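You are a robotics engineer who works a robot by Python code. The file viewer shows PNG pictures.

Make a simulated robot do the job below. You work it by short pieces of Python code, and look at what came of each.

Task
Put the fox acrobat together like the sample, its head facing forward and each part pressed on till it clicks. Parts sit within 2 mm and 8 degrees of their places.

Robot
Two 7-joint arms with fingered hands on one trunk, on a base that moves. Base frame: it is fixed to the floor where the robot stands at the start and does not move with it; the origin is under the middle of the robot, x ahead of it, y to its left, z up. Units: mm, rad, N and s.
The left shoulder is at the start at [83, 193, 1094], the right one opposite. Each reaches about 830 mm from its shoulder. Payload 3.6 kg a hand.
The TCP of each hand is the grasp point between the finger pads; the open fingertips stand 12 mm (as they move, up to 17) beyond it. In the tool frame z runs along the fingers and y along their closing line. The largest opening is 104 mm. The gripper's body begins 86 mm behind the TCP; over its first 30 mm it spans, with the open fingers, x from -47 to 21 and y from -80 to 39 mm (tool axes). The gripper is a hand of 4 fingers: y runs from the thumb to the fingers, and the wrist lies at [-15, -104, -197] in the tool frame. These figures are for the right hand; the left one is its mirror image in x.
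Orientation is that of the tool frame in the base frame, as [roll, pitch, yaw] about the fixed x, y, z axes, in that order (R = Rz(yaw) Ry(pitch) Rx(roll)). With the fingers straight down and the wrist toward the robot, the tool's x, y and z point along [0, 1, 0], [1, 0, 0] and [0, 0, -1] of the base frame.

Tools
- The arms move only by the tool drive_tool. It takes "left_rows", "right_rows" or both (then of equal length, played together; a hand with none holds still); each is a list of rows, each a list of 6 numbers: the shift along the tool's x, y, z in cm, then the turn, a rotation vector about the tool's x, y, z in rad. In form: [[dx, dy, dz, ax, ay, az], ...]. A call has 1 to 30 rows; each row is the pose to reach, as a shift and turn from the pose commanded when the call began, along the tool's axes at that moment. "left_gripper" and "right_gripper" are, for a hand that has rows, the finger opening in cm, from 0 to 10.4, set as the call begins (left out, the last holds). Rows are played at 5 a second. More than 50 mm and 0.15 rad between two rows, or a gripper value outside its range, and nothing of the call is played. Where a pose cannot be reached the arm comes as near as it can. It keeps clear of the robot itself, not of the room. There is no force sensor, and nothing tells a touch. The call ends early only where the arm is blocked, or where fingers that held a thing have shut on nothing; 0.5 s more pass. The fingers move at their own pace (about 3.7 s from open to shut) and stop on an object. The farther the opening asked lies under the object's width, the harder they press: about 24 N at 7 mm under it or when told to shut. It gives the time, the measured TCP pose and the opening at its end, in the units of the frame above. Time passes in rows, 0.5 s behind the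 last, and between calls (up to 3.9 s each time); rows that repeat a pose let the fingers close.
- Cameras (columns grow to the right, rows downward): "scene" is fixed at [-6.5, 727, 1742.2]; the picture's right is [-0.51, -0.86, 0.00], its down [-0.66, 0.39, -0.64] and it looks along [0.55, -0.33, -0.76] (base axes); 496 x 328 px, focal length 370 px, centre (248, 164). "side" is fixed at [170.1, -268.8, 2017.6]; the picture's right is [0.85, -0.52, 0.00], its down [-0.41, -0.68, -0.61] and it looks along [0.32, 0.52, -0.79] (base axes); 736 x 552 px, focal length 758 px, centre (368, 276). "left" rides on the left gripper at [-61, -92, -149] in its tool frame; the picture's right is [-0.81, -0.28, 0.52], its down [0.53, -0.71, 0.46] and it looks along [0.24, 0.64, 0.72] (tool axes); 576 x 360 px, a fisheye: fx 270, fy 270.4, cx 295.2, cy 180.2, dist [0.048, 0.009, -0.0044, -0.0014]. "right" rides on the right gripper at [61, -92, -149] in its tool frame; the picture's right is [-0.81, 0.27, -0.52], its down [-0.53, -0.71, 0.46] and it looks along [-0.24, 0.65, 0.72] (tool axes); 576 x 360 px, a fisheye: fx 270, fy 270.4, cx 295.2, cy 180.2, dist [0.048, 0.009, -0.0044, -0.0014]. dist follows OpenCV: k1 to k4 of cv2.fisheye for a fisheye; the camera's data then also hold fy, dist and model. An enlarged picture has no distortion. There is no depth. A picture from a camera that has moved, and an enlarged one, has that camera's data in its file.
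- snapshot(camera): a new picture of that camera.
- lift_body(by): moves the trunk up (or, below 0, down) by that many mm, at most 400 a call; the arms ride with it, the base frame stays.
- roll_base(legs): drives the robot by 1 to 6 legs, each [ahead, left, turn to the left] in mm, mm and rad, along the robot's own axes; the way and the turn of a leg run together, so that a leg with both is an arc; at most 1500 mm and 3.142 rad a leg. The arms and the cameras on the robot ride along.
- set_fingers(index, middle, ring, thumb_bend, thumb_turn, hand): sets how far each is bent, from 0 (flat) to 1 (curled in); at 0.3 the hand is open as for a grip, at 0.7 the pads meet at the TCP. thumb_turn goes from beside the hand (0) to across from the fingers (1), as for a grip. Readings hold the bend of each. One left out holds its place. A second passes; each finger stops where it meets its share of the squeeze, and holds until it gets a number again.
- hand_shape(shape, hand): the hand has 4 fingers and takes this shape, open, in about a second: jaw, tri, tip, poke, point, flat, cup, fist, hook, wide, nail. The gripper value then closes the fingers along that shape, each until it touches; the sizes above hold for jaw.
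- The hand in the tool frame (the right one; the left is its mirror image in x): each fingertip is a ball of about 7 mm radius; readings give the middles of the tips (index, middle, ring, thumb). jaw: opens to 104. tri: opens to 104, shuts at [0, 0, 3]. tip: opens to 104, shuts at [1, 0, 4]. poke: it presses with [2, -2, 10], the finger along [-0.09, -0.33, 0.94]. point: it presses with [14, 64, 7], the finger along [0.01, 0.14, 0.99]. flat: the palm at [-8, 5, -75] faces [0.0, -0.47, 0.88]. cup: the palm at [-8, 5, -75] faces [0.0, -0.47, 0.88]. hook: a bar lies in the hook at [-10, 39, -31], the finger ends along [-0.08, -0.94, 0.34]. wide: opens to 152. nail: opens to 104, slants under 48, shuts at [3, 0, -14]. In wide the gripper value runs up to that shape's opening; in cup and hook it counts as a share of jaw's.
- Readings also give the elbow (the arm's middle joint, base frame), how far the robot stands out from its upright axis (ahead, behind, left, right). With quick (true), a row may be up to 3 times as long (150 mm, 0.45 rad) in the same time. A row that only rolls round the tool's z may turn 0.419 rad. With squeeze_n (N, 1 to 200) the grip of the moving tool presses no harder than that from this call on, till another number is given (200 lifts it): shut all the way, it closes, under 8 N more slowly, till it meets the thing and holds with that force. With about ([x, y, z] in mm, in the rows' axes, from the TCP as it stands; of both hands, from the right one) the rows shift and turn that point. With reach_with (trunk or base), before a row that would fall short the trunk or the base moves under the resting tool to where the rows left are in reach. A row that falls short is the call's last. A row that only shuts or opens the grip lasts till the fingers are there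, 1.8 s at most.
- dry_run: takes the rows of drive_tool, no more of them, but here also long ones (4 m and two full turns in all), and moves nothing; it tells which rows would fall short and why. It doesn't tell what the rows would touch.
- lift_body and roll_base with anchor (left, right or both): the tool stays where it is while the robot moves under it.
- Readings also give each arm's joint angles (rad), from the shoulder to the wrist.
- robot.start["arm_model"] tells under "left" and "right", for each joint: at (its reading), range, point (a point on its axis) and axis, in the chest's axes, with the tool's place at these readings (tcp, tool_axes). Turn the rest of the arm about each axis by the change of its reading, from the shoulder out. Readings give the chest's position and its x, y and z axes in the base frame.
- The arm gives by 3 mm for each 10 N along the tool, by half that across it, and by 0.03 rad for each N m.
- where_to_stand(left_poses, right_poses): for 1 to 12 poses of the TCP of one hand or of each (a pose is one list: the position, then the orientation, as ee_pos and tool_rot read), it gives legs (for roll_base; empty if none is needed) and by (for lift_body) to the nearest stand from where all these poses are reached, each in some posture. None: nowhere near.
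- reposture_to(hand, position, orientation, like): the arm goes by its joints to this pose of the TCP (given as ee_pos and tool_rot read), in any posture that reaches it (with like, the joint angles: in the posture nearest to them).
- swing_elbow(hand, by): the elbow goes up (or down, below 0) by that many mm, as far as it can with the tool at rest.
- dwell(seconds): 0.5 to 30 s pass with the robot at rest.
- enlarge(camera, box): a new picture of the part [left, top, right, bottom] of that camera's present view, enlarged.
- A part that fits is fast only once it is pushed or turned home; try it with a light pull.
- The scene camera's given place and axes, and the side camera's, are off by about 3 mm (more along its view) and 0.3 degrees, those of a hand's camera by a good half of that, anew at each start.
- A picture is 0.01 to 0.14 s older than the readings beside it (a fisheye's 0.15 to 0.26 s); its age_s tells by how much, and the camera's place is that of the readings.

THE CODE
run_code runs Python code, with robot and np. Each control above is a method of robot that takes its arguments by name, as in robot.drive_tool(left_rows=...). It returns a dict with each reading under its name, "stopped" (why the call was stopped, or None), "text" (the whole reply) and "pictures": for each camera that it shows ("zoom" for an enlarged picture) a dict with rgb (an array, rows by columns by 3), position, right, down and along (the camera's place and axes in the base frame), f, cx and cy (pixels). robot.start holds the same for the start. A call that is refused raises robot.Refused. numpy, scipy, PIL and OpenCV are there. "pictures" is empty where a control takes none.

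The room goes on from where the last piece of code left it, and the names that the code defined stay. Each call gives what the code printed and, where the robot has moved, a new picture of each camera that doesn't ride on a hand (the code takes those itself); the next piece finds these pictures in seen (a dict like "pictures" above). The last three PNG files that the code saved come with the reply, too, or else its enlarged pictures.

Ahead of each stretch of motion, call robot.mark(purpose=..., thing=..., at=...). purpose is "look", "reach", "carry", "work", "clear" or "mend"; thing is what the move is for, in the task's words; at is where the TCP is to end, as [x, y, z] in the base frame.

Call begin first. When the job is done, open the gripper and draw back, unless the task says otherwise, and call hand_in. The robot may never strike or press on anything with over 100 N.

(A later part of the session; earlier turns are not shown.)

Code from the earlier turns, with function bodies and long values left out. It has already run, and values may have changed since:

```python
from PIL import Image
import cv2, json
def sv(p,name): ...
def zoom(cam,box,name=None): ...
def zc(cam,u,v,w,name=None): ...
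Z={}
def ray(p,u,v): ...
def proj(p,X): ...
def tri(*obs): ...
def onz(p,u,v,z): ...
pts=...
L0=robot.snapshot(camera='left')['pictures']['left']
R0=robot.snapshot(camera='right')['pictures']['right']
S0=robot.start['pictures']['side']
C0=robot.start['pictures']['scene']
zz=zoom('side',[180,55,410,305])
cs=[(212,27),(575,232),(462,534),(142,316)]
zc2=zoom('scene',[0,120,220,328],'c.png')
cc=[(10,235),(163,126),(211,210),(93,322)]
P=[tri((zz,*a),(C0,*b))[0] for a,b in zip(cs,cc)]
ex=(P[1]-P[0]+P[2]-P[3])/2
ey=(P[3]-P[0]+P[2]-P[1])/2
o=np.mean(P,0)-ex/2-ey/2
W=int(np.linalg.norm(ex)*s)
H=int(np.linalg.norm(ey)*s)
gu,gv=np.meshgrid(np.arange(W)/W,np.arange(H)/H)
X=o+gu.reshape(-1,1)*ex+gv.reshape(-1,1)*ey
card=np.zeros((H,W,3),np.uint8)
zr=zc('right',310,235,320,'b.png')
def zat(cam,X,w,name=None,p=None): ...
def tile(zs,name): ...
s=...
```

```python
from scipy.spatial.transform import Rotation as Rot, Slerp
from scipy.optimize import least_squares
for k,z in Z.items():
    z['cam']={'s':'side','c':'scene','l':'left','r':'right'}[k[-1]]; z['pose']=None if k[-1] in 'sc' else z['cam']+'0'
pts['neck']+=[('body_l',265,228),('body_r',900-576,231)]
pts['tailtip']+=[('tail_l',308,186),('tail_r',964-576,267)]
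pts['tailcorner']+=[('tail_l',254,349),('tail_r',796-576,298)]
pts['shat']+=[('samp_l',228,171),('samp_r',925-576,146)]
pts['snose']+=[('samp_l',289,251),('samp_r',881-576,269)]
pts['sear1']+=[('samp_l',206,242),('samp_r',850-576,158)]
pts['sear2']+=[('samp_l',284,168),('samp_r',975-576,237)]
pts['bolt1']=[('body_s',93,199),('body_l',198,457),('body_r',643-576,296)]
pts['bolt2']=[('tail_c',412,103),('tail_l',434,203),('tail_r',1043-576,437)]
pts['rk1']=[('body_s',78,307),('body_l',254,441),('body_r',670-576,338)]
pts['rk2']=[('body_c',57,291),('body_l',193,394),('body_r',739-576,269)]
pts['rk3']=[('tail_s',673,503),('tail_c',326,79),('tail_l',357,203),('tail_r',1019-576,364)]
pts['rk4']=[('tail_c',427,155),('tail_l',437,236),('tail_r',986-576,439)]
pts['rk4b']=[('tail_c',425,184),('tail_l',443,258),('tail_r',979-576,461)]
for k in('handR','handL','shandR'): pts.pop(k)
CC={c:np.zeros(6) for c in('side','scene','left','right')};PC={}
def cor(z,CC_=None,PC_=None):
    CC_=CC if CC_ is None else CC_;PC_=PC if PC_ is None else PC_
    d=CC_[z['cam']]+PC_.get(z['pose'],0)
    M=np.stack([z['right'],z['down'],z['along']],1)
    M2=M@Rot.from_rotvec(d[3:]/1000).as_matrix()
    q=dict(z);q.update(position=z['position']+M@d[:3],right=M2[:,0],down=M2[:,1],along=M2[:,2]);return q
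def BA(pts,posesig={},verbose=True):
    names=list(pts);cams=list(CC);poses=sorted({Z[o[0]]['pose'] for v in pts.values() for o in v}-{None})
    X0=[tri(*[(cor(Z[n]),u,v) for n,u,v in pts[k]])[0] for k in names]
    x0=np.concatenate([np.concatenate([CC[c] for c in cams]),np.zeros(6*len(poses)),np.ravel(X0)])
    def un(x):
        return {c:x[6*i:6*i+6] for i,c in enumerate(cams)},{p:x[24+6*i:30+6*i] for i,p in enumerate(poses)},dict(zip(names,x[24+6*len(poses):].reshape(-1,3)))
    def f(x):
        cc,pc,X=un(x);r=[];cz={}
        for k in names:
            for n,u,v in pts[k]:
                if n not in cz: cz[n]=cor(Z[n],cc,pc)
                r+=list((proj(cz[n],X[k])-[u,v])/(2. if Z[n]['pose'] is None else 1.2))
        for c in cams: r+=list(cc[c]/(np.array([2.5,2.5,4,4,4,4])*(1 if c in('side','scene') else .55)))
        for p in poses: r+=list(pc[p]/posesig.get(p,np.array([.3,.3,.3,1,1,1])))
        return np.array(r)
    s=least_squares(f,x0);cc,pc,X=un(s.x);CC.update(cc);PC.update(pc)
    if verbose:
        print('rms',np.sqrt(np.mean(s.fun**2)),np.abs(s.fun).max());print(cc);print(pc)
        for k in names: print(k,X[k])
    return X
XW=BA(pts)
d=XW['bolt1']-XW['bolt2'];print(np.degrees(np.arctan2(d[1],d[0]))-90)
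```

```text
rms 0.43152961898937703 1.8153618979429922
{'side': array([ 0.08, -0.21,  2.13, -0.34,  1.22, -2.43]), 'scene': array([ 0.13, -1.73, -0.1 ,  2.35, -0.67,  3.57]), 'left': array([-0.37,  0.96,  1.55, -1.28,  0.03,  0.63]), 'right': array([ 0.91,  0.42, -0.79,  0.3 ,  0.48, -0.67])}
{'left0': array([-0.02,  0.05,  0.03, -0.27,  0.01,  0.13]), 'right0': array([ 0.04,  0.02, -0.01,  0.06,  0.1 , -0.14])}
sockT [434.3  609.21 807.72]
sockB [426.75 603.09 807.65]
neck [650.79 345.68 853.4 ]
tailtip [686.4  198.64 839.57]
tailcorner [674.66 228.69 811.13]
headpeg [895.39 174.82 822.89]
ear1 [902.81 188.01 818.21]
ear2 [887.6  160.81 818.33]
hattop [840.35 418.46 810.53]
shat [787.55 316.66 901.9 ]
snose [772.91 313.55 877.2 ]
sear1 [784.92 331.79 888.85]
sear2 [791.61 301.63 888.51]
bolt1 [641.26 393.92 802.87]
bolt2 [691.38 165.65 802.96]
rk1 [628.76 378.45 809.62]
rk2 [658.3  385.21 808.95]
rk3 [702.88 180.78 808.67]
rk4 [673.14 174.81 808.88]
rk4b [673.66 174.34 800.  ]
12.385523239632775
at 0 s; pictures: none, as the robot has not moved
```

```python
AM=robot.start['arm_model']
def fk(hand,q):
    m=AM[hand];R=np.eye(3);t=np.zeros(3);P=[]
    for i in range(7):
        a=np.array(m['axis'][i]);a=a/np.linalg.norm(a);p=np.array(m['point'][i]);P.append(R@p+t)
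        Ri=cv2.Rodrigues(a*(q[i]-m['at'][i]))[0];t=t+R@(p-Ri@p);R=R@Ri
    return R@np.array(m['tcp'])+t,R@np.array(m['tool_axes']).T,np.array(P)
def Rz(d): return Rot.from_euler('z',d,degrees=True).as_matrix()
def Rx(d): return Rot.from_euler('x',d,degrees=True).as_matrix()
def Ry(d): return Rot.from_euler('y',d,degrees=True).as_matrix()
RD=np.array([[0,1,0],[1,0,0],[0,0,-1.]])
def Rt(psi,lean=0,pitch=0): return Rz(psi)@Ry(pitch)@Rx(-lean)@RD   # lean>0: wrist goes to the left
def rpy(R): return Rot.from_matrix(R).as_euler('xyz')
def pose(p,R): return [float(v) for v in list(p)+list(rpy(R))]
print(Rt(0,25)@[-15,-104,-197])
print('wheel',onz(L0,535,325,50))
T={'tailpick':([678,228,816],Rt(12.4,25)),'tailput':([434,611,815],Rt(19,25)),'bodypick':([650,346,835],Rt(20,15)),'bodyput':([428,600,835],Rt(27,15)),
'hatpick':([840,418,806],Rt(20,0)),'hatput':([428,600,875],Rt(20,0)),'headpick':([895,175,808],Rt(101,0)),'headput':([428,600,860],Rt(-31,0))}
for ks in (list(T)[:4],list(T)[:6],list(T),['headpick'],['headput']):
    r=robot.where_to_stand(right_poses=[pose(*T[k]) for k in ks]);print(ks,r['text'])
zoom('scene',[300,150,496,328],'a.png');zoom('left',[420,200,576,360],'b.png');zoom('right',[0,100,300,360],'c.png')
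```

```text
[-104.     69.66  184.88]
wheel [ 10.18 108.44  50.  ]
['tailpick', 'tailput', 'bodypick', 'bodyput'] legs: [[0.0, 450.0, 0.0]]
by: 0.0
['tailpick', 'tailput', 'bodypick', 'bodyput', 'hatpick', 'hatput'] legs: [[150.0, 300.0, 0.0], [0.0, 0.0, 0.524]]
by: 0.0
['tailpick', 'tailput', 'bodypick', 'bodyput', 'hatpick', 'hatput', 'headpick', 'headput'] legs: [[225.0, 225.0, 0.0], [0.0, 0.0, 1.047]]
by: 100.0
['headpick'] legs: [[375.0, 225.0, 0.0]]
by: 0.0
['headput'] legs: [[0.0, 450.0, 0.0]]
by: 0.0
at 0 s; pictures: scene, side, a.png, b.png, c.png
```

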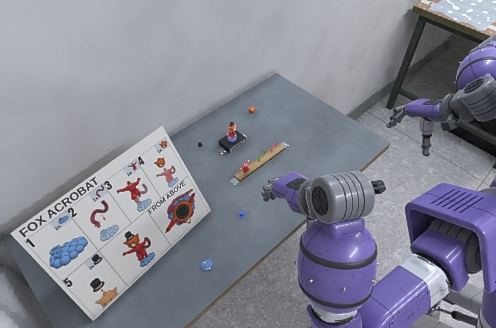

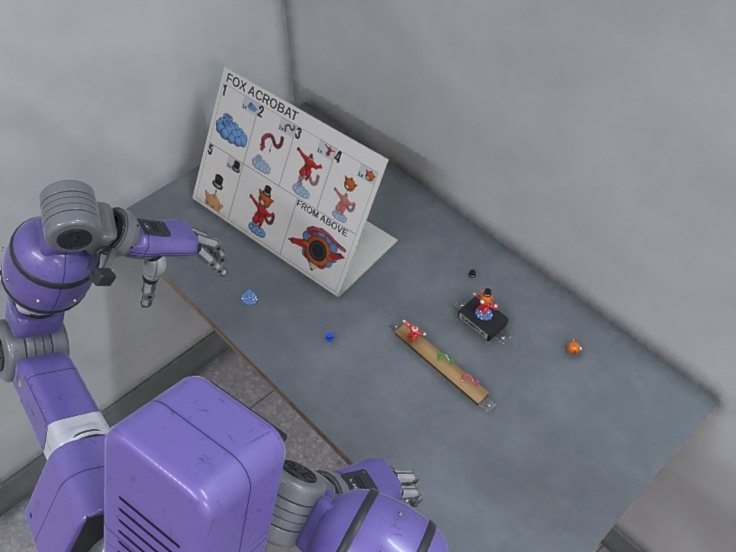

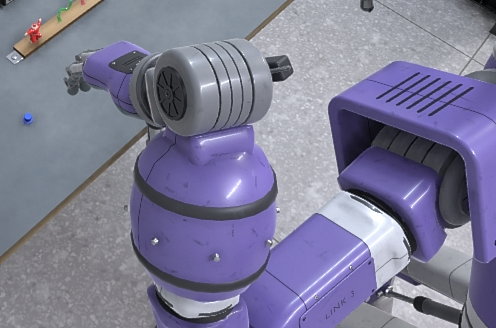

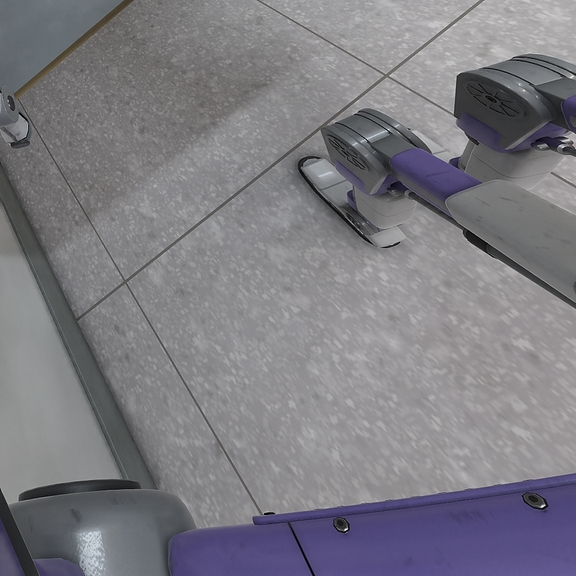

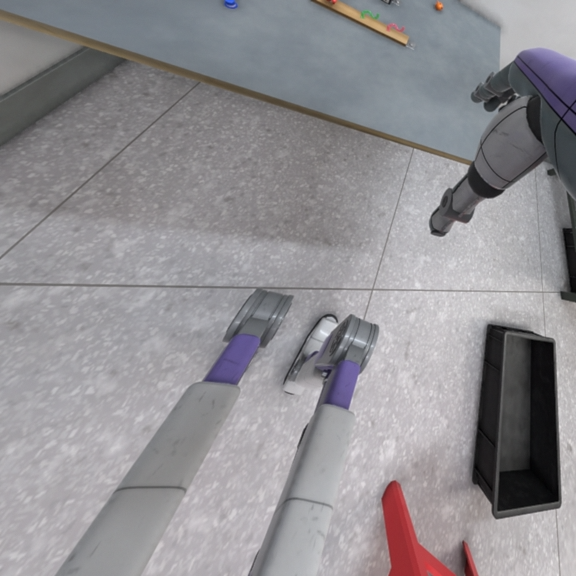

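```python
zl=zoom('left',[420,200,576,360])
print('wall foot',onz(zl,78,318,0),onz(zl,152,475,0))
CH0=np.array(robot.start['chest position'])-[1.2,.4,0];CA0=np.array(robot.start['chest axes']).T
def chest(st):
    R=Rz(st[2]);return R@CH0+[st[0],st[1],st[3] if len(st)>3 else 0],R@CA0
def ik(hand,ch,p,R,q0=None,w=1.):
    m=AM[hand];rg=np.array(m['range']);cp,cR=ch
    pl=cR.T@(np.array(p)-cp);Rl=cR.T@R;mid=rg.mean(1);hw=(rg[:,1]-rg[:,0])/2
    q0=np.clip(np.array(m['at'] if q0 is None else q0),rg[:,0]+1e-3,rg[:,1]-1e-3)
    def f(q):
        t,M,_=fk(hand,q);E=Rl.T@M
        return np.r_[t-pl,300*cv2.Rodrigues(E)[0].ravel(),w*((q-mid)/hw)**5]
    s=least_squares(f,q0,bounds=(rg[:,0],rg[:,1]),max_nfev=60)
    P=fk(hand,s.x)[2]@cR.T+cp
    return s.x,np.linalg.norm(s.fun[:6]),np.min(hw-np.abs(s.x-mid)),P
def segd(a,b,c,d):
    t=np.linspace(0,1,30)[:,None];P=c+t*(d-c);u=(b-a)/np.linalg.norm(b-a)
    return np.min(np.linalg.norm(np.cross(P-a,u),axis=1))
def ev(st,T,hand='right'):
    print('stand',st,'edge dist',round(457.5-.976*st[0]-.217*st[1]));q=None;ch=chest(st)
    for k,(p,R) in T.items():
        q,e,m,P=ik(hand,ch,p,R,q,3.);p=np.array(p,float)
        oc=[[round(segd(p,c['position'],*s)) for s in((P[1],P[3]),(P[3],P[5]),(ch[0]-100*ch[1][:,2],ch[0]+100*ch[1][:,2]))] for c in(S0,C0)]
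        print('  ',k,q,'err %.1f margin %.2f'%(e,m),'elbow',P[3].round(),oc if 'put' in k else '')
ev((225,225,45),T);ev((250,300,30),T);ev((150,330,12),T)
def TT(c,th):
    return {'tailpick':([678,228,816],Rt(12.4,25)),'tailput':([c[0],c[1],815],Rt(th,25)),'bodypick':([650,346,835],Rt(20,15)),'bodyput':([c[0],c[1],835],Rt(th+8,15)),
'headpick':([895,175,808],Rt(101,20)),'headput':([c[0],c[1],860],Rt(th-50,20)),'hatpick':([840,418,806],Rt(30,0)),'hatput':([c[0],c[1],875],Rt(30,0))}
ev((280,280,20),TT((600,130),20))
```

```text
wall foot [-80.86 904.27   0.  ] [-346.09  852.      0.  ]
stand (225, 225, 45) edge dist 189
   tailpick [ 2.29  1.11 -2.21  2.51 -2.35  1.88 -1.25] err 24.8 margin 0.00 elbow [ 722.   68. 1101.] 
   tailput [ 2.11 -0.4  -1.86  1.28 -1.88  1.96 -1.18] err 0.3 margin 0.00 elbow [ 510.  445. 1078.] [[120, 77, 45], [261, 16, 348]]
   bodypick [ 2.4   0.83 -2.14  2.51 -2.21  1.75 -1.08] err 0.4 margin 0.00 elbow [ 729.  155. 1138.] 
   bodyput [ 2.32 -0.3  -1.91  1.62 -1.81  1.74 -1.01] err 0.1 margin 0.11 elbow [ 539.  432. 1136.] [[143, 82, 45], [302, 45, 339]]
   hatpick [ 2.03  1.06 -1.72  1.86 -2.36  1.2  -1.69] err 0.0 margin 0.51 elbow [ 726.   87. 1070.] 
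   hatput [ 2.45 -0.18 -1.86  1.83 -1.79  1.65 -0.72] err 0.0 margin 0.22 elbow [ 565.  410. 1178.] [[164, 68, 58], [336, 78, 334]]
   headpick [-0.36  2.33 -0.49  1.23 -2.45 -1.11 -2.33] err 0.0 margin 0.24 elbow [ 713.  105. 1195.] 
   headput [-1.05  2.57  1.57  2.24 -1.8   1.78 -0.22] err 217.9 margin 0.00 elbow [ 718.  239. 1079.] [[234, 133, 53], [477, 246, 336]]
stand (250, 300, 30) edge dist 148
   tailpick [ 2.29  0.94 -2.23  2.51 -2.39  1.82 -1.32] err 37.0 margin 0.00 elbow [ 711.   67. 1106.] 
   tailput [ 2.05 -0.4  -1.79  1.64 -1.97  2.01 -1.08] err 44.2 margin 0.00 elbow [ 580.  439. 1062.] [[160, 86, 12], [304, 25, 305]]
   bodypick [ 2.41  0.61 -2.14  2.51 -2.21  1.69 -1.1 ] err 18.1 margin 0.00 elbow [ 725.  168. 1150.] 
   bodyput [ 2.07 -0.4  -1.74  1.8  -2.05  2.01 -1.03] err 11.1 margin 0.00 elbow [ 581.  439. 1069.] [[162, 73, 9], [298, 48, 296]]
   hatpick [ 2.05  0.89 -1.75  1.91 -2.37  1.19 -1.72] err 0.0 margin 0.49 elbow [ 717.   88. 1069.] 
   hatput [ 2.43 -0.37 -1.75  1.95 -1.82  1.73 -0.66] err 0.1 margin 0.03 elbow [ 581.  430. 1168.] [[160, 71, 4], [330, 78, 289]]
   headpick [ 2.43  1.28 -2.57  1.85 -2.36  0.12 -3.  ] err 193.3 margin 0.00 elbow [ 657.  -28. 1101.] 
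   headput [ 2.2  -0.4  -1.7   1.65 -1.57  2.01 -0.04] err 29.0 margin 0.00 elbow [ 581.  440. 1105.] [[162, 105, 6], [304, 28, 292]]
stand (150, 330, 12) edge dist 239
   tailpick [ 2.22  0.81 -2.    2.19 -2.46  1.55 -1.77] err 0.0 margin 0.32 elbow [ 541.    2. 1100.] 
   tailput [ 1.88 -0.4  -1.71  1.61 -2.37  2.01 -1.52] err 42.1 margin 0.00 elbow [ 498.  358. 1017.] [[133, 26, 87], [305, 33, 301]]
   bodypick [ 2.25  0.58 -1.92  2.16 -2.34  1.47 -1.66] err 0.0 margin 0.35 elbow [ 570.   70. 1114.] 
   bodyput [ 1.91 -0.4  -1.67  1.73 -2.38  1.98 -1.49] err 0.7 margin 0.00 elbow [ 500.  359. 1027.] [[133, 23, 85], [297, 46, 293]]
   hatpick [ 2.09  0.35 -1.79  1.19 -2.06  0.88 -2.2 ] err 0.0 margin 0.76 elbow [ 581.  141. 1071.] 
   hatput [ 2.33 -0.32 -1.73  1.89 -2.04  1.63 -1.04] err 0.1 margin 0.08 elbow [ 520.  339. 1143.] [[130, 40, 89], [349, 78, 290]]
   headpick [ 1.96  0.39 -2.57  0.03 -2.86 -1.51 -2.  ] err 80.1 margin 0.00 elbow [ 570.  115. 1018.] 
   headput [ 2.14 -0.4  -1.66  1.63 -1.84  2.01 -0.42] err 35.8 margin 0.00 elbow [ 508.  361. 1089.] [[125, 58, 87], [312, 33, 291]]
stand (280, 280, 20) edge dist 123
   tailpick [ 2.4   0.5  -2.29  2.51 -2.23  1.75 -1.06] err 15.9 margin 0.00 elbow [ 730.  101. 1149.] 
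   tailput [ 2.19  0.29 -2.57  2.51 -2.37  1.85 -0.8 ] err 115.8 margin 0.00 elbow [ 734.  160. 1084.] [[92, 141, 308], [148, 43, 34]]
   bodypick [ 2.45  0.27 -2.1   2.46 -2.13  1.64 -0.99] err 0.1 margin 0.05 elbow [ 722.  173. 1173.] 
   bodyput [ 1.66  1.81 -1.61  2.51 -2.4   0.79 -2.36] err 133.7 margin 0.00 elbow [ 490. -179. 1115.] [[55, 90, 306], [154, 173, 29]]
   headpick [ 2.41  1.04 -2.57  1.54 -2.86 -0.43 -2.6 ] err 85.1 margin 0.00 elbow [ 674.  -60. 1116.] 
   headput [ 2.54  0.58 -2.27  2.51 -1.61  1.78 -0.52] err 66.4 margin 0.00 elbow [ 718.   71. 1183.] [[66, 176, 304], [147, 112, 23]]
   hatpick [ 2.07  0.61 -1.77  1.82 -2.32  1.09 -1.86] err 0.0 margin 0.54 elbow [ 730.   72. 1070.] 
   hatput [ 1.8   2.1  -1.51  2.51 -1.58  0.69 -2.97] err 102.4 margin 0.00 elbow [ 402. -183. 1141.] [[90, 114, 303], [143, 227, 19]]
at 0 s; pictures: 053_zoom.png
```

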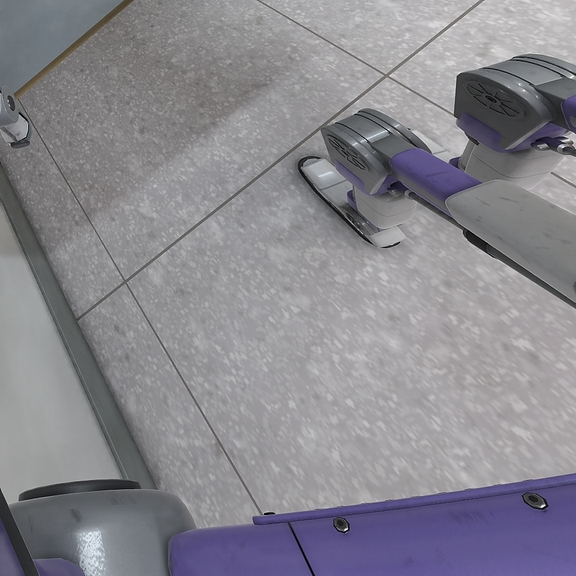

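```python
from scipy.interpolate import CubicSpline
from scipy import ndimage as ndi
def pinkmask(z):
    im=cv2.GaussianBlur(z['rgb'].astype(np.float32),(0,0),0.7);r,g,b=im[...,0],im[...,1],im[...,2]
    s=(r-g)+0.8*(b-g)
    return s
def contour(s,th,seed=None,step=3,up=3):
    s2=cv2.resize(s,None,fx=up,fy=up,interpolation=cv2.INTER_LINEAR);m=(s2>th).astype(np.uint8)
    cs,_=cv2.findContours(m,cv2.RETR_EXTERNAL,cv2.CHAIN_APPROX_NONE);c=max(cs,key=cv2.contourArea)[:,0,:].astype(float)
    return ((c+0.5)/up)[::step*up]
def rays(p,uv):
    d=((uv[:,0]-p['cx'])/p['f'])[:,None]*p['right']+((uv[:,1]-p['cy'])/p['f'])[:,None]*p['down']+p['along']
    return np.array(p['position']),d/np.linalg.norm(d,axis=1)[:,None]
# figure frame: x back (w), y to robot's left, z up; origin flange top centre
K0=np.array([[0,0,0],[0.3,1.2,4],[1.2,2.7,9],[3,1,15],[5.3,-3.5,19.5],[6.3,-9,20.5],[6,-14,17],[4.5,-19,12.5],[3.2,-24,11.5],[2.6,-28,16],[2.5,-28.7,22],[2.5,-28,27.5]])
def tailsph(K,off=1.85,n=90):
    t=np.linspace(0,len(K)-1,n);cs=CubicSpline(np.arange(len(K)),K);c=cs(t);d=cs(t,1)
    nn=np.cross([1,0,0],d);nn/=np.linalg.norm(nn,axis=1)[:,None]
    return np.vstack([c-off*nn,c,c+off*nn])
def boxpts(hx,hy,z0,z1): return np.array([[sx*hx,sy*hy,z] for z in(z0,z1) for sx,sy in((-1,-1),(1,-1),(1,1),(-1,1))])
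def sd_box(p,uv,B):
    q=proj(p,B).astype(np.float64);h=q[cv2.convexHull(q.astype(np.float32),returnPoints=False)[:,0]]
    e=np.roll(h,-1,0)-h;n=np.stack([e[:,1],-e[:,0]],1);n/=np.linalg.norm(n,axis=1)[:,None]+1e-9
    if ((h.mean(0)-h[0])@n[0])>0:n=-n
    return (np.einsum('pek,ek->pe',uv[:,None]-h[None],n)).max(1)*((B.mean(0)-p['position'])@p['along'])/p['f']
def sd_sph(p,uv,S,r):
    o,d=rays(p,uv);V=S-o;a=d@V.T
    return (np.sqrt(np.maximum((V**2).sum(1)[None]-a**2,0))-r).min(1)
tv=[cor(Z['tail_'+s]) for s in 'sclr'];tc=[contour(pinkmask(z),50) for z in tv]
RK=Rz(12.4)
def f(x):
    o=x[:3];K=K0+x[7:].reshape(-1,3);S=tailsph(K,x[3])@RK.T+o;B=boxpts(x[5],x[6],-1.7,0)@RK.T+o;r=[]
    for p,c in zip(tv,tc): r.append(np.minimum(sd_sph(p,c,S,x[4]),sd_box(p,c,B)))
    return np.r_[np.concatenate(r),0.15*x[7:],3*x[7:10]]
s=least_squares(f,np.r_[677.95,225.57,811.1,1.85,1.15,2.5,3.8,np.zeros(K0.size)],loss='soft_l1',f_scale=.3,diff_step=None,max_nfev=60)
x=s.x;print(x[:7],np.std(s.fun));KT=K0+x[7:].reshape(-1,3);print(KT);TO=x[:3];TP=x[3:7]
def draw(z,P=None,lines=None,col=(0,255,0),im=None,sc=1):
    im=(cv2.resize(z['rgb'],None,fx=sc,fy=sc,interpolation=cv2.INTER_CUBIC) if im is None else im).copy()
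    if P is not None:
        for q in np.atleast_2d(proj(z,P)): cv2.circle(im,tuple(int(v) for v in((q*sc-.5)*16)),14,col,-1,cv2.LINE_AA,4)
    for L in lines or []:
        cv2.polylines(im,[((proj(z,np.array(L))*sc-.5)*16).astype(np.int32)],False,col,1,cv2.LINE_AA,4)
    return im
def boxlines(B): return [B[[0,1,2,3,0]],B[[4,5,6,7,4]]]+[B[[i,i+4]] for i in range(4)]
ims=[dict(rgb=draw(p,tailsph(KT,TP[0],40)@RK.T+TO,boxlines(boxpts(TP[2],TP[3],-1.7,0)@RK.T+TO))) for p in tv]
tile(ims[:2],'a.png');tile(ims[2:],'b.png')
```

```text
[677.65 225.94 811.33   3.19   0.48   2.38   3.58] 0.20099477149252346
[[ -0.    -0.01  -0.01]
 [  0.06   0.6    3.17]
 [  1.5    1.51   7.3 ]
 [  3.3   -0.38  13.11]
 [  4.82  -4.84  17.53]
 [  4.86  -9.87  21.22]
 [  6.06 -12.31  15.36]
 [  4.23 -18.57  11.09]
 [  3.07 -23.69  10.92]
 [  2.52 -27.59  15.8 ]
 [  3.24 -29.34  20.92]
 [  2.66 -28.11  30.26]]
at 0 s; pictures: a.png, b.png
```

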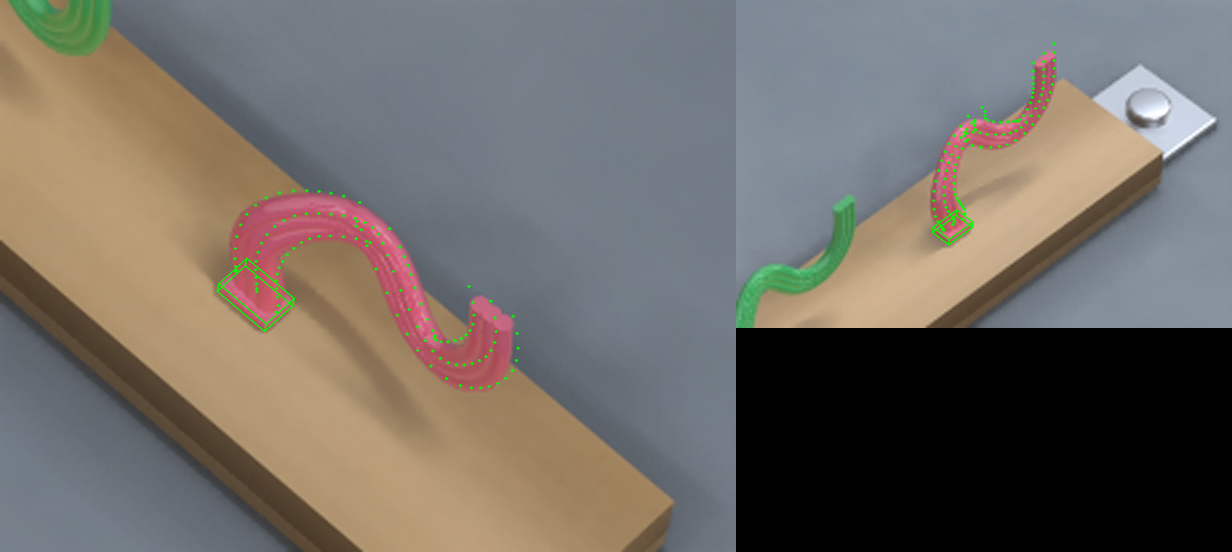

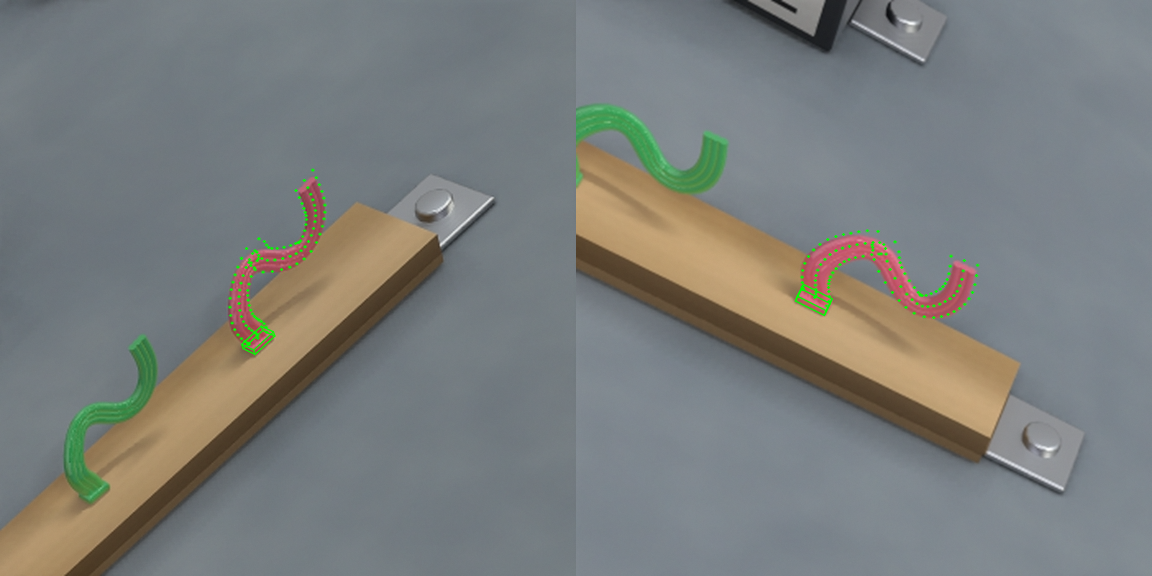

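```python
def tailsph(K,tw,off=1.75,n=90,full=False):
    t=np.linspace(0,len(K)-1,n);cs=CubicSpline(np.arange(len(K)),K);c=cs(t);d=cs(t,1);d/=np.linalg.norm(d,axis=1)[:,None]
    nn=np.cross([1,0,0],d);nn/=np.linalg.norm(nn,axis=1)[:,None];bb=np.cross(d,nn)
    a=CubicSpline(np.arange(len(K)),tw)(t)[:,None];n2=nn*np.cos(a)+bb*np.sin(a)
    if full: return c,d,n2,np.cross(d,n2)
    return np.vstack([c-off*n2,c,c+off*n2])
def sdimg(s,th,up=3):
    m=cv2.resize(s,None,fx=up,fy=up,interpolation=cv2.INTER_LINEAR)>th
    return (ndi.distance_transform_edt(~m)-ndi.distance_transform_edt(m))/up
def look(D,p,S,up=3):
    q=proj(p,S)*up-.5
    return ndi.map_coordinates(D,[q[:,1],q[:,0]],order=1,mode='nearest')*((S-p['position'])@p['along'])/p['f']
def fit_tail(tv,x0):
    tc=[contour(pinkmask(z),50,step=4) for z in tv];tD=[sdimg(pinkmask(z),50) for z in tv];n=len(K0)
    def f(x):
        o=x[:3];K=K0+x[7:7+3*n].reshape(-1,3);tw=x[7+3*n:7+4*n];sh=x[7+4*n:].reshape(-1,2);S=tailsph(K,tw,x[3])@RK.T+o;B=boxpts(x[5],x[6],-1.7,0)@RK.T+o;r=[]
        for p,c,D,e in zip(tv,tc,tD,sh):
            e=e[0]*p['right']+e[1]*p['down']
            r.append(np.minimum(sd_sph(p,c,S+e,x[4]),sd_box(p,c,B+e)));r.append(np.maximum(look(D,p,S+e)+x[4],0))
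        return np.r_[np.concatenate(r),0.03*x[7:7+3*n],3*x[7:10],0.06*np.diff(K,3,axis=0).ravel(),1.5*np.diff(tw,2),2*tw[0],10*(x[3]-1.75),10*(x[4]-1.15),sh.ravel()]
    s=least_squares(f,np.r_[x0[:7+4*n],np.zeros(2*len(tv))],loss='soft_l1',f_scale=.3,max_nfev=40);x=s.x
    print(x[:7],np.std(s.fun),x[7+4*n:]);return x,K0+x[7:7+3*n].reshape(-1,3),x[7+3*n:7+4*n]
xt,KT,TW=fit_tail(tv,np.r_[677.7,225.9,811.2,1.75,1.15,2.4,3.6,np.zeros(48)]);TO=xt[:3];TP=xt[3:7]
c,d,n2,b=tailsph(KT,TW,n=23,full=True);print(np.c_[c,b])
ims=[dict(rgb=draw(p,tailsph(KT,TW,TP[0],40)@RK.T+TO,boxlines(boxpts(TP[2],TP[3],-1.7,0)@RK.T+TO))) for p in tv]
tile(ims[:2],'a.png');tile(ims[2:],'b.png')
```

```text
[677.64 225.96 811.38   1.7    1.15   2.37   3.61] 0.1238748135433725 [-0.06  0.1   0.01  0.06 -0.1   0.03  0.2  -0.05]
[[ -0.    -0.     0.01   0.92   0.32  -0.23]
 [  0.46  -0.09   1.79   0.95   0.25  -0.19]
 [  0.56   1.15   4.06   0.98   0.15  -0.12]
 [  0.82   2.25   6.74   0.98  -0.11  -0.15]
 [  1.75   1.75   9.77   0.89  -0.07  -0.45]
 [  3.55  -1.02  12.96   0.88   0.08  -0.46]
 [  5.    -3.61  15.7    0.96   0.12  -0.24]
 [  5.04  -3.89  17.42   0.85   0.49   0.18]
 [  4.62  -4.18  18.31   0.6    0.25   0.76]
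 [  4.88  -6.84  18.66   0.4    0.09   0.91]
 [  5.65  -9.82  18.42   0.49  -0.04   0.87]
 [  6.44 -10.94  17.43   0.8   -0.36   0.49]
 [  6.65 -11.86  15.52   0.99  -0.11  -0.03]
 [  5.94 -14.5   12.77   0.97  -0.11  -0.22]
 [  4.86 -18.04  10.41   0.96  -0.2   -0.17]
 [  4.03 -21.24   9.66   0.97  -0.22  -0.05]
 [  3.48 -24.01  10.52   0.99  -0.15   0.04]
 [  3.08 -26.44  12.65   1.    -0.07   0.07]
 [  2.81 -28.23  15.62   1.     0.     0.06]
 [  2.68 -29.08  18.99   1.     0.05   0.03]
 [  2.63 -29.21  22.36   1.     0.05   0.  ]
 [  2.64 -28.97  25.37   1.     0.03  -0.01]
 [  2.66 -28.7   27.66   1.    -0.01  -0.  ]]
at 0 s; pictures: a.png, b.png
```

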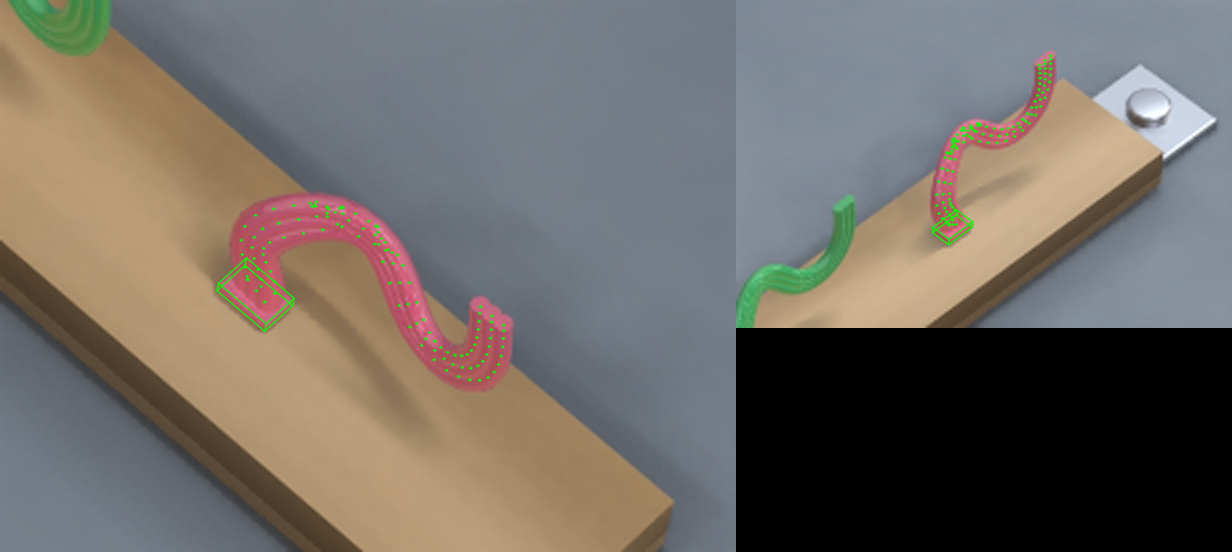

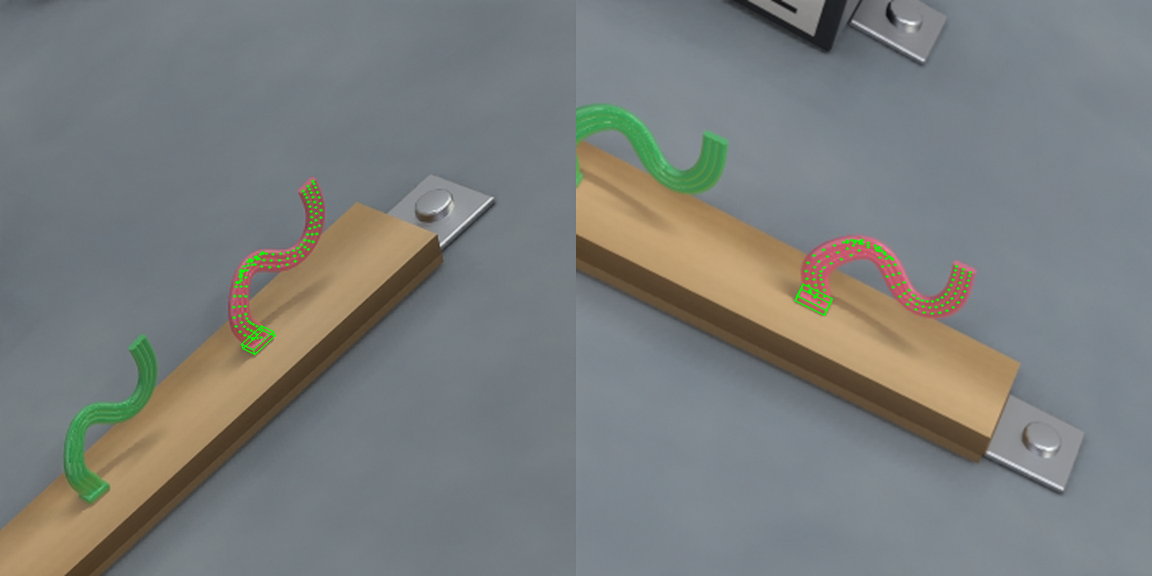

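```python
HS=np.array([[-15,-104,-197,65],[-15,-60,-140,45],[-10,-10,-95,42],[-10,35,-55,38],[-11,59,-10,28],[0,-52,-45,18],[0,-60,2,9],[65,-100,-160,35]],float)
def hull(hand,p,R):
    H=HS[:,:3]*([1,1,1] if hand=='right' else [-1,1,1]);return H@R.T+p,HS[:,3]
def armsph(P): 
    t=np.linspace(0,1,5)[:,None];return np.vstack([P[1]+t*(P[3]-P[1]),P[3]+t*(P[5]-P[3])]),np.array([60,55,55,55,55,55,70,82,78,60.])
R0r=Rot.from_euler('xyz',robot.start['right_tool_rot']).as_matrix()
CAMR=R0r.T@np.stack([R0['right'],R0['down'],R0['along']],1)
Cc=np.array([430,606,812.])
LT={'tailpick':([678,228,824],Rt(12.4,12,12)),'bodypick':([650,346,838],Rt(22,0,0)),'mid':([570,450,880],Rt(20,0,0)),'mid2':([500,550,860],Rt(20,0,0)),'tailput':([434,611,822],Rt(19,12,12)),'bodyput':([428,600,837],Rt(29,0,0))}
def watcher(st):
    ch=chest(st);LS=[];LR=[];q=None
    for k,(p,R) in LT.items():
        q,e,m,P=ik('left',ch,p,R,q,3.)
        for a,b in(hull('left',np.array(p),R),armsph(P)): LS.append(a);LR.append(b)
    LS=np.vstack(LS);LR=np.concatenate(LR);rg=np.array(AM['right']['range']);mid=rg.mean(1);hw=(rg[:,1]-rg[:,0])/2
    tors=np.array([ch[0]+ch[1]@[0,0,h] for h in(80,0,-80,-160,-240,-320)])
    def f(q,show=False):
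        t,M,P=fk('right',q);t=ch[1]@t+ch[0];M=ch[1]@M;P=P@ch[1].T+ch[0]
        c=t+M@[61,-92,-149];v=Cc-c;D=np.linalg.norm(v);l=(M@CAMR).T@v/D
        th=np.arccos(l[2]);uv=np.array([295,180])+270*th*(1+.048*th**2)*l[:2]/np.linalg.norm(l[:2])
        a,ra=hull('right',t,M);b,rb=armsph(P);S=np.vstack([a,b[2:]]);r=np.r_[ra,rb[2:]]
        dl=(np.linalg.norm(S[:,None]-LS[None],axis=2)-r[:,None]-LR[None]).min(1)
        dt=np.maximum(S[:,2]-800,457.5-S[:,:2]@[.976,.217])-r
        db=(np.linalg.norm(S[:,None]-tors[None],axis=2)-r[:,None]-125).min(1)
        az=np.degrees(np.arctan2(v[1],v[0]));el=np.degrees(np.arcsin(-v[2]/D))
        if show: print(st,'q',q,'cam',c,'D',D,'az',az,'el',el,'uv',uv,'clear',dl.min(),dt.min(),db.min(),'tcp',t,'elbow',P[3]);return t,M
        return np.r_[(D-220)/60,(az-19)/15,(el-17)/3,np.maximum([uv[0]-265,90-uv[0],45-uv[1],uv[1]-230],0)/8,np.maximum(60-dl,0)/8,np.maximum(45-dt,0)/8,np.maximum(25-db,0)/8,np.maximum(np.abs(q-mid)-hw+.15,0)*20,.3*(q-AM['right']['at'])]
    s=least_squares(f,np.array(AM['right']['at']));return f(s.x,True)
WP={}
for st in[(0,0,0),(30,120,0),(0,220,0),(30,150,12)]:
    WP[st]=watcher(st);ev(st,LT,'left')
```

```text
(0, 0, 0) q [ 1.33 -0.29 -1.61  1.51 -2.71  1.13 -0.88] cam [267.48 298.25 914.38] D 362.77373022342647 az 62.16137640001005 el 16.39221963977327 uv [95.28 44.49] clear 91.52957213880003 44.78050810548473 32.63513336551395 tcp [265.62 365.71 741.66] elbow [279.43 -76.48 882.19]
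stand (0, 0, 0) edge dist 458
   tailpick [-0.89  2.48  1.14  1.17  1.62 -0.82  0.85] err 0.1 margin 0.09 elbow [ 343.  364. 1110.] 
   bodypick [-0.69  2.28  0.89  1.45  1.17 -0.82  1.23] err 0.0 margin 0.29 elbow [ 296.  415. 1143.] 
   mid [-0.32  1.92  0.65  1.64  1.26 -0.81  0.91] err 0.0 margin 0.65 elbow [ 192.  479. 1153.] 
   mid2 [-0.23  1.57  0.69  1.59  1.28 -0.86  0.49] err 0.0 margin 0.92 elbow [ 110.  504. 1092.] 
   tailput [ 0.1   1.57  0.24  1.17  1.91 -0.94 -0.1 ] err 0.0 margin 0.95 elbow [ 110.  504. 1088.] [[269, 157, 337], [232, 7, 672]]
   bodyput [ 0.03  1.2   0.7   1.65  1.03 -1.11  0.39] err 0.0 margin 0.86 elbow [  51.  490. 1002.] [[310, 109, 336], [307, 65, 665]]
(30, 120, 0) q [ 1.34 -0.27 -1.75  1.57 -2.72  1.   -0.36] cam [285.05 397.53 892.69] D 266.4261115853263 az 55.18845677210138 el 17.629978370908574 uv [89.33 43.87] clear 87.92073220667854 44.75699896972344 35.42395454937687 tcp [251.94 491.27 736.16] elbow [310.39  37.53 879.91]
stand (30, 120, 0) edge dist 402
   tailpick [-1.07  2.57  1.49  1.39  1.2  -1.07  1.23] err 0.9 margin 0.00 elbow [ 388.  458. 1071.] 
   bodypick [-0.77  2.38  1.07  1.7   0.99 -1.1   1.55] err 0.0 margin 0.19 elbow [ 352.  509. 1134.] 
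   mid [-0.37  1.99  0.75  2.    1.03 -1.03  1.36] err 0.0 margin 0.52 elbow [ 242.  589. 1162.] 
   mid2 [-0.24  1.5   0.72  2.06  0.98 -1.08  0.93] err 0.0 margin 0.46 elbow [ 125.  625. 1077.] 
   tailput [-0.27  1.26  0.84  1.81  1.38 -1.11  0.42] err 0.0 margin 0.71 elbow [  69.  616. 1031.] [[261, 157, 252], [241, 5, 549]]
   bodyput [-0.25  1.15  0.83  2.15  0.86 -1.23  0.81] err 0.0 margin 0.36 elbow [  45.  605. 1006.] [[259, 109, 251], [270, 65, 541]]
(0, 220, 0) q [ 0.94 -0.21 -1.39  1.57 -2.72  0.71 -0.32] cam [302.87 456.78 873.1 ] D 205.33840422922427 az 49.569880463009724 el 17.310775648067317 uv [89.24 44.02] clear 73.41513750580972 44.687231178908974 24.567919754599984 tcp [245.48 616.46 798.3 ] elbow [193.31 118.94 817.24]
stand (0, 220, 0) edge dist 410
   tailpick [-1.14  2.57  1.57  1.52  1.06 -1.03  1.39] err 77.6 margin 0.00 elbow [ 356.  558. 1054.] 
   bodypick [-1.12  2.57  1.56  1.56  0.82 -1.37  1.46] err 12.9 margin 0.00 elbow [ 357.  558. 1060.] 
   mid [-0.6   2.25  1.01  1.95  1.03 -1.17  1.57] err 0.0 margin 0.31 elbow [ 287.  638. 1163.] 
   mid2 [-0.23  1.93  0.54  2.15  0.92 -1.01  1.47] err 0.0 margin 0.37 elbow [ 188.  699. 1163.] 
   tailput [-0.14  1.42  0.58  2.04  1.23 -1.05  0.85] err 0.0 margin 0.48 elbow [  80.  723. 1056.] [[288, 157, 239], [214, 12, 459]]
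   bodyput [-0.13  1.48  0.51  2.31  0.76 -1.27  1.33] err 0.0 margin 0.20 elbow [  92.  724. 1068.] [[286, 109, 237], [203, 55, 452]]
(30, 150, 12) q [ 2.16 -0.27 -2.1   2.1  -2.73  1.88 -0.79] cam [206.3  375.29 916.75] D 337.99787784116813 az 45.88415179810897 el 18.053764663782733 uv [154.58  93.76] clear 50.96933247586898 34.795296423813056 22.16454542231253 tcp [368.03 384.42 826.49] elbow [ 415.35  143.49 1084.11]
stand (30, 150, 12) edge dist 396
   tailpick [-1.15  2.57  1.56  1.64  1.06 -0.96  1.31] err 103.7 margin 0.00 elbow [ 307.  554. 1051.] 
   bodypick [-1.13  2.57  1.57  1.65  0.81 -1.26  1.37] err 37.5 margin 0.00 elbow [ 308.  554. 1057.] 
   mid [-0.69  2.34  1.11  1.87  1.05 -1.09  1.39] err 0.0 margin 0.23 elbow [ 250.  604. 1153.] 
   mid2 [-0.42  2.04  0.72  2.01  1.   -0.87  1.28] err 0.0 margin 0.51 elbow [ 156.  648. 1164.] 
   tailput [-0.39  1.77  0.67  1.83  1.5  -0.78  0.67] err 0.0 margin 0.68 elbow [  83.  667. 1121.] [[296, 157, 229], [188, 7, 496]]
   bodyput [-0.11  1.82  0.36  2.15  0.86 -0.92  1.36] err 0.0 margin 0.37 elbow [  82.  664. 1145.] [[294, 109, 228], [179, 61, 488]]
at 0 s; pictures: none, as the robot has not moved
```

```python
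LB={'bodyput':LT['bodyput'],'m':([680,380,960],Rt(26,0,0)),'headpick':([895,175,812],Rt(26,0,0)),'m1':([720,300,950],Rt(-15)),'m2':([560,450,920],Rt(-60)),'headput':([428,600,865],Rt(-106)),'m3':([620,430,930],Rt(-60)),'hatpick':([840,418,812],Rt(-30)),'hatput':([428,600,885],Rt(-50))}
for st in[(170,60,0),(170,90,-8),(150,60,-15)]:
    ev(st,{**LT,**LB},'left');WP[st]=watcher(st)
```

```text
stand (170, 60, 0) edge dist 279
   tailpick [-0.63  2.23  0.89  2.06  1.11 -0.89  1.64] err 0.0 margin 0.33 elbow [ 454.  484. 1153.] 
   bodypick [-0.38  2.02  0.62  2.26  0.81 -1.11  1.74] err 0.0 margin 0.26 elbow [ 388.  526. 1163.] 
   mid [-0.29  1.28  0.91  2.38  0.94 -1.33  0.94] err 0.1 margin 0.14 elbow [ 211.  557. 1037.] 
   mid2 [-0.34  0.89  1.12  2.24  1.07 -1.28  0.39] err 0.0 margin 0.27 elbow [119. 511. 978.] 
   tailput [-0.4   0.86  1.2   1.84  1.43 -1.34  0.01] err 0.0 margin 0.67 elbow [106. 506. 983.] [[165, 154, 229], [264, 4, 589]]
   bodyput [-0.37  0.65  1.22  2.2   1.05 -1.27  0.24] err 0.0 margin 0.32 elbow [ 70. 464. 951.] [[163, 109, 229], [310, 65, 580]]
   m [-0.05  2.01  0.67  2.11  1.22 -1.22  1.41] err 0.0 margin 0.40 elbow [ 357.  527. 1201.] 
   headpick [-1.15  2.57  1.55  1.41  0.79 -1.18  1.46] err 69.2 margin 0.00 elbow [ 525.  398. 1051.] 
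   m1 [-0.37  2.05  0.97  1.95  1.44 -0.89  0.65] err 0.0 margin 0.51 elbow [ 395.  518. 1178.] 
   m2 [-0.34  1.39  1.08  1.88  2.02 -1.34 -0.9 ] err 0.0 margin 0.63 elbow [ 236.  564. 1066.] 
   headput [-0.73  1.35  1.28  1.4   2.05 -1.91 -2.15] err 0.1 margin 0.10 elbow [ 215.  563. 1076.] [[141, 158, 239], [122, 7, 578]]
   m3 [-0.19  1.63  0.83  1.74  2.12 -1.2  -0.91] err 0.0 margin 0.74 elbow [ 294.  562. 1111.] 
   hatpick [-0.93  2.31  1.07  0.93  2.34 -0.7  -0.76] err 0.1 margin 0.22 elbow [ 481.  465. 1095.] 
   hatput [-0.57  1.04  1.37  1.63  1.99 -1.59 -1.28] err 0.0 margin 0.42 elbow [ 132.  535. 1034.] [[177, 179, 246], [220, 29, 577]]
(170, 60, 0) q [ 1.47  0.03 -1.59  2.08 -2.74  0.84 -1.89] cam [339.72 214.66 969.31] D 431.32304456988095 az 77.00905740388549 el 21.38942849859982 uv [270.21 139.24] clear 57.73486827463361 39.729790016307675 51.82723059271129 tcp [384.33 347.81 848.19] elbow [ 495.29 -113.17  899.55]
stand (170, 90, -8) edge dist 272
   tailpick [-0.51  2.13  0.76  2.16  1.05 -0.92  1.77] err 0.0 margin 0.35 elbow [ 482.  497. 1160.] 
   bodypick [-0.17  1.89  0.4   2.37  0.77 -1.2   1.8 ] err 0.1 margin 0.15 elbow [ 411.  545. 1157.] 
   mid [-0.42  1.08  1.09  2.49  0.92 -1.42  0.94] err 0.1 margin 0.02 elbow [ 220.  567. 1016.] 
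   mid2 [-0.42  0.67  1.27  2.34  1.06 -1.33  0.36] err 0.0 margin 0.17 elbow [124. 508. 963.] 
   tailput [-0.47  0.64  1.34  1.94  1.42 -1.38  0.01] err 0.0 margin 0.57 elbow [110. 504. 972.] [[139, 153, 218], [263, 4, 568]]
   bodyput [-0.42  0.43  1.36  2.28  1.06 -1.3   0.2 ] err 0.0 margin 0.23 elbow [ 77. 455. 941.] [[138, 109, 218], [304, 65, 558]]
   m [ 0.34  1.97  0.26  2.22  1.22 -1.24  1.5 ] err 0.0 margin 0.29 elbow [ 373.  543. 1212.] 
   headpick [-1.15  2.57  1.55  1.32  0.81 -1.28  1.48] err 30.5 margin 0.00 elbow [ 569.  375. 1051.] 
   m1 [-0.23  1.89  0.86  2.07  1.35 -0.98  0.75] err 0.0 margin 0.44 elbow [ 415.  542. 1163.] 
   m2 [-0.37  1.17  1.23  2.01  1.93 -1.45 -0.8 ] err 0.0 margin 0.50 elbow [ 246.  574. 1029.] 
   headput [-0.85  1.11  1.41  1.55  2.05 -1.9  -2.1 ] err 0.1 margin 0.11 elbow [ 209.  574. 1074.] [[125, 162, 228], [121, 1, 558]]
   m3 [-0.21  1.37  1.01  1.88  1.94 -1.35 -0.75] err 0.0 margin 0.63 elbow [ 305.  579. 1057.] 
   hatpick [ 1.58  1.05 -0.95  1.17  1.53 -0.98 -0.43] err 0.0 margin 1.03 elbow [ 468.  504. 1016.] 
   hatput [ 2.16  2.32 -1.61  1.74  2.19 -1.39 -1.38] err 0.0 margin 0.25 elbow [ 124.  542. 1092.] [[150, 188, 236], [204, 27, 557]]
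(170, 90, -8) q [ 1.63 -0.28 -2.    1.95 -2.44  0.76 -0.2 ] cam [354.74 295.62 924.57] D 338.6302074793609 az 76.37033593225703 el 19.416741112365532 uv [88.9  43.84] clear 76.26835507131236 41.11134944463993 22.21903814332987 tcp [263.32 379.79 786.93] elbow [485.46 -36.57 940.74]
stand (150, 60, -15) edge dist 298
   tailpick [ 1.52  1.39 -1.11  2.16  1.01 -1.2   1.4 ] err 0.0 margin 0.36 elbow [ 428.  497. 1057.] 
   bodypick [ 0.93  1.75 -0.69  2.33  0.77 -1.15  1.6 ] err 0.0 margin 0.19 elbow [ 367.  522. 1137.] 
   mid [ 1.86  2.19 -1.49  2.38  1.01 -0.94  1.04] err 0.1 margin 0.13 elbow [ 202.  525. 1141.] 
   mid2 [ 1.32  2.44 -1.57  2.19  1.05 -0.21  0.97] err 0.1 margin 0.13 elbow [ 193.  479. 1256.] 
   tailput [ 0.09  2.23 -1.57  1.74  1.35  0.97  1.18] err 0.0 margin 0.34 elbow [ 422.  460. 1244.] [[4, 137, 257], [259, 21, 606]]
   bodyput [ 0.06  2.36 -1.58  2.11  1.92  0.97  0.67] err 0.0 margin 0.21 elbow [ 436.  432. 1270.] [[13, 99, 257], [290, 65, 596]]
   m [ 0.93  1.93 -0.36  2.17  1.22 -1.19  1.35] err 0.0 margin 0.34 elbow [ 345.  512. 1199.] 
   headpick [-0.93  2.51  1.14  1.19  1.08 -1.09  1.51] err 0.1 margin 0.06 elbow [ 579.  313. 1100.] 
   m1 [-0.01  1.62  0.74  2.03  1.35 -1.12  0.54] err 0.0 margin 0.49 elbow [ 394.  515. 1111.] 
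   m2 [-0.5   1.06  1.4   1.86  1.95 -1.52 -0.93] err 0.0 margin 0.48 elbow [ 246.  529. 1030.] 
   headput [-0.92  1.07  1.45  1.32  2.03 -1.95 -2.27] err 0.1 margin 0.06 elbow [ 232.  534. 1081.] [[123, 143, 266], [129, 26, 596]]
   m3 [-0.4   1.24  1.27  1.75  1.94 -1.46 -0.88] err 0.0 margin 0.55 elbow [ 303.  533. 1047.] 
   hatpick [ 1.28  1.04 -0.35  1.03  1.37 -1.16 -0.62] err 0.0 margin 0.84 elbow [471. 446. 986.] 
   hatput [ 2.15  2.36 -1.61  1.52  2.21 -1.47 -1.49] err 0.0 margin 0.21 elbow [ 147.  509. 1093.] [[162, 179, 274], [205, 17, 596]]
(150, 60, -15) q [ 1.58 -0.29 -1.95  1.92 -2.33  0.85 -0.53] cam [345.97 256.7  932.48] D 378.9283747562458 az 76.47292024928956 el 18.539021523074123 uv [89.23 43.93] clear 61.45838290631005 42.71885698811502 23.51902114663119 tcp [269.19 335.06 782.97] elbow [440.82 -99.08 930.73]
at 0 s; pictures: none, as the robot has not moved
```

```python
ST=dict(robot.start)
def cur(h): return np.array(ST[h+'_ee_pos'],float),Rot.from_euler('xyz',ST[h+'_tool_rot']).as_matrix()
CMD={h:cur(h) for h in('left','right')}
def path(h,way,n=None,vmax=38,wmax=0.11,frm=None):
    p0,R0_=frm or cur(h);P=np.array([p0]+[w[0] for w in way],float);Rs=Rot.from_matrix([R0_]+[w[1] for w in way])
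    seg=np.maximum(np.linalg.norm(np.diff(P,axis=0),axis=1)/vmax,(Rs[:-1].inv()*Rs[1:]).magnitude()/wmax)+1e-6
    s=np.r_[0,np.cumsum(seg)]
    from scipy.interpolate import PchipInterpolator
    fp=PchipInterpolator(s,P);fr=Slerp(s,Rs)
    if n is None: n=int(min(30,max(2,np.ceil(s[-1]*1.35+1))))
    v=np.minimum(1,np.minimum(np.arange(n)+.6,n-np.arange(n)-.4)/max(1,n*.28));t=np.cumsum(v)/v.sum()*s[-1];t[-1]=s[-1]
    return [[float(a) for a in np.r_[R0_.T@(fp(x)-p0)/10,Rot.from_matrix(R0_.T@fr(min(x,s[-1])).as_matrix()).as_rotvec()]] for x in t]
NP=[0]
def upd(r,hs=('left',)):
    ST.update({k:v for k,v in r.items() if k!='pictures'});NP[0]+=1
    if r['stopped']: print('STOPPED',r['stopped']);print(r['text'])
    for h in hs:
        p,R=cur(h);print(h,'t',ST['clock'],'pos',p,'meas-cmd',p-CMD[h][0],np.degrees(Rot.from_matrix(R@CMD[h][1].T).as_rotvec()),'open',ST[h+'_opening'],'q',ST[h+'_joint angles'],'tips',ST[h+'_fingertips'],'bend',ST[h+'_bend'])
def drive(**kw):
    r=robot.drive_tool(**kw);hs=[h for h in('left','right') if h+'_rows' in kw]
    for h in hs:
        a=np.array(kw[h+'_rows'][-1]);p,R=CMD[h];CMD[h]=(p+R@a[:3]*10,R@Rot.from_rotvec(a[3:]).as_matrix())
    upd(r,hs);return r
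RG=Rt(12.4,12,12);print(RG)
PIN=np.array([-1,0,4.])
G=TO+RK@[1.3,1.8,8.3]-RG@PIN
rows=path('left',[(G-RG[:,2]*55,RG)]);print(G,len(rows))
print(robot.dry_run(left_rows=rows)['text'])
print(robot.dry_run(left_rows=path('left',[(G-RG[:,2]*55,RG),(G,RG),(G+[0,0,50],RG),([434,611,840],Rt(19,12,12))]))['text'])
print(robot.dry_run(right_rows=path('right',[([290,200,900],Rot.from_matrix([R0r,WP[(0,0,0)][1]]).mean().as_matrix()),WP[(0,0,0)]]))['text']);print(WP[(0,0,0)])
```

```text
[[-0.25  0.96 -0.15]
 [ 0.95  0.21 -0.25]
 [-0.2  -0.21 -0.96]]
[678.89 229.93 823.31] 20
every row is in reach
left fingertips at the last pose, as now bent (base frame): [[744.0, 249.0, 863.0], [740.0, 265.0, 858.0], [738.0, 282.0, 859.0], [631.0, 230.0, 887.0]]
every row is in reach
left fingertips at the last pose, as now bent (base frame): [[489.0, 623.0, 827.0], [484.0, 638.0, 822.0], [479.0, 655.0, 822.0], [379.0, 591.0, 851.0]]
every row is in reach
right fingertips at the last pose, as now bent (base frame): [[316.0, 374.0, 714.0], [311.0, 363.0, 702.0], [306.0, 348.0, 694.0], [215.0, 366.0, 773.0]]
(array([265.62, 365.71, 741.66]), array([[ 0.37,  0.85, -0.39],
       [ 0.69,  0.03,  0.72],
       [ 0.62, -0.53, -0.58]]))
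at 0 s; pictures: scene, side
```

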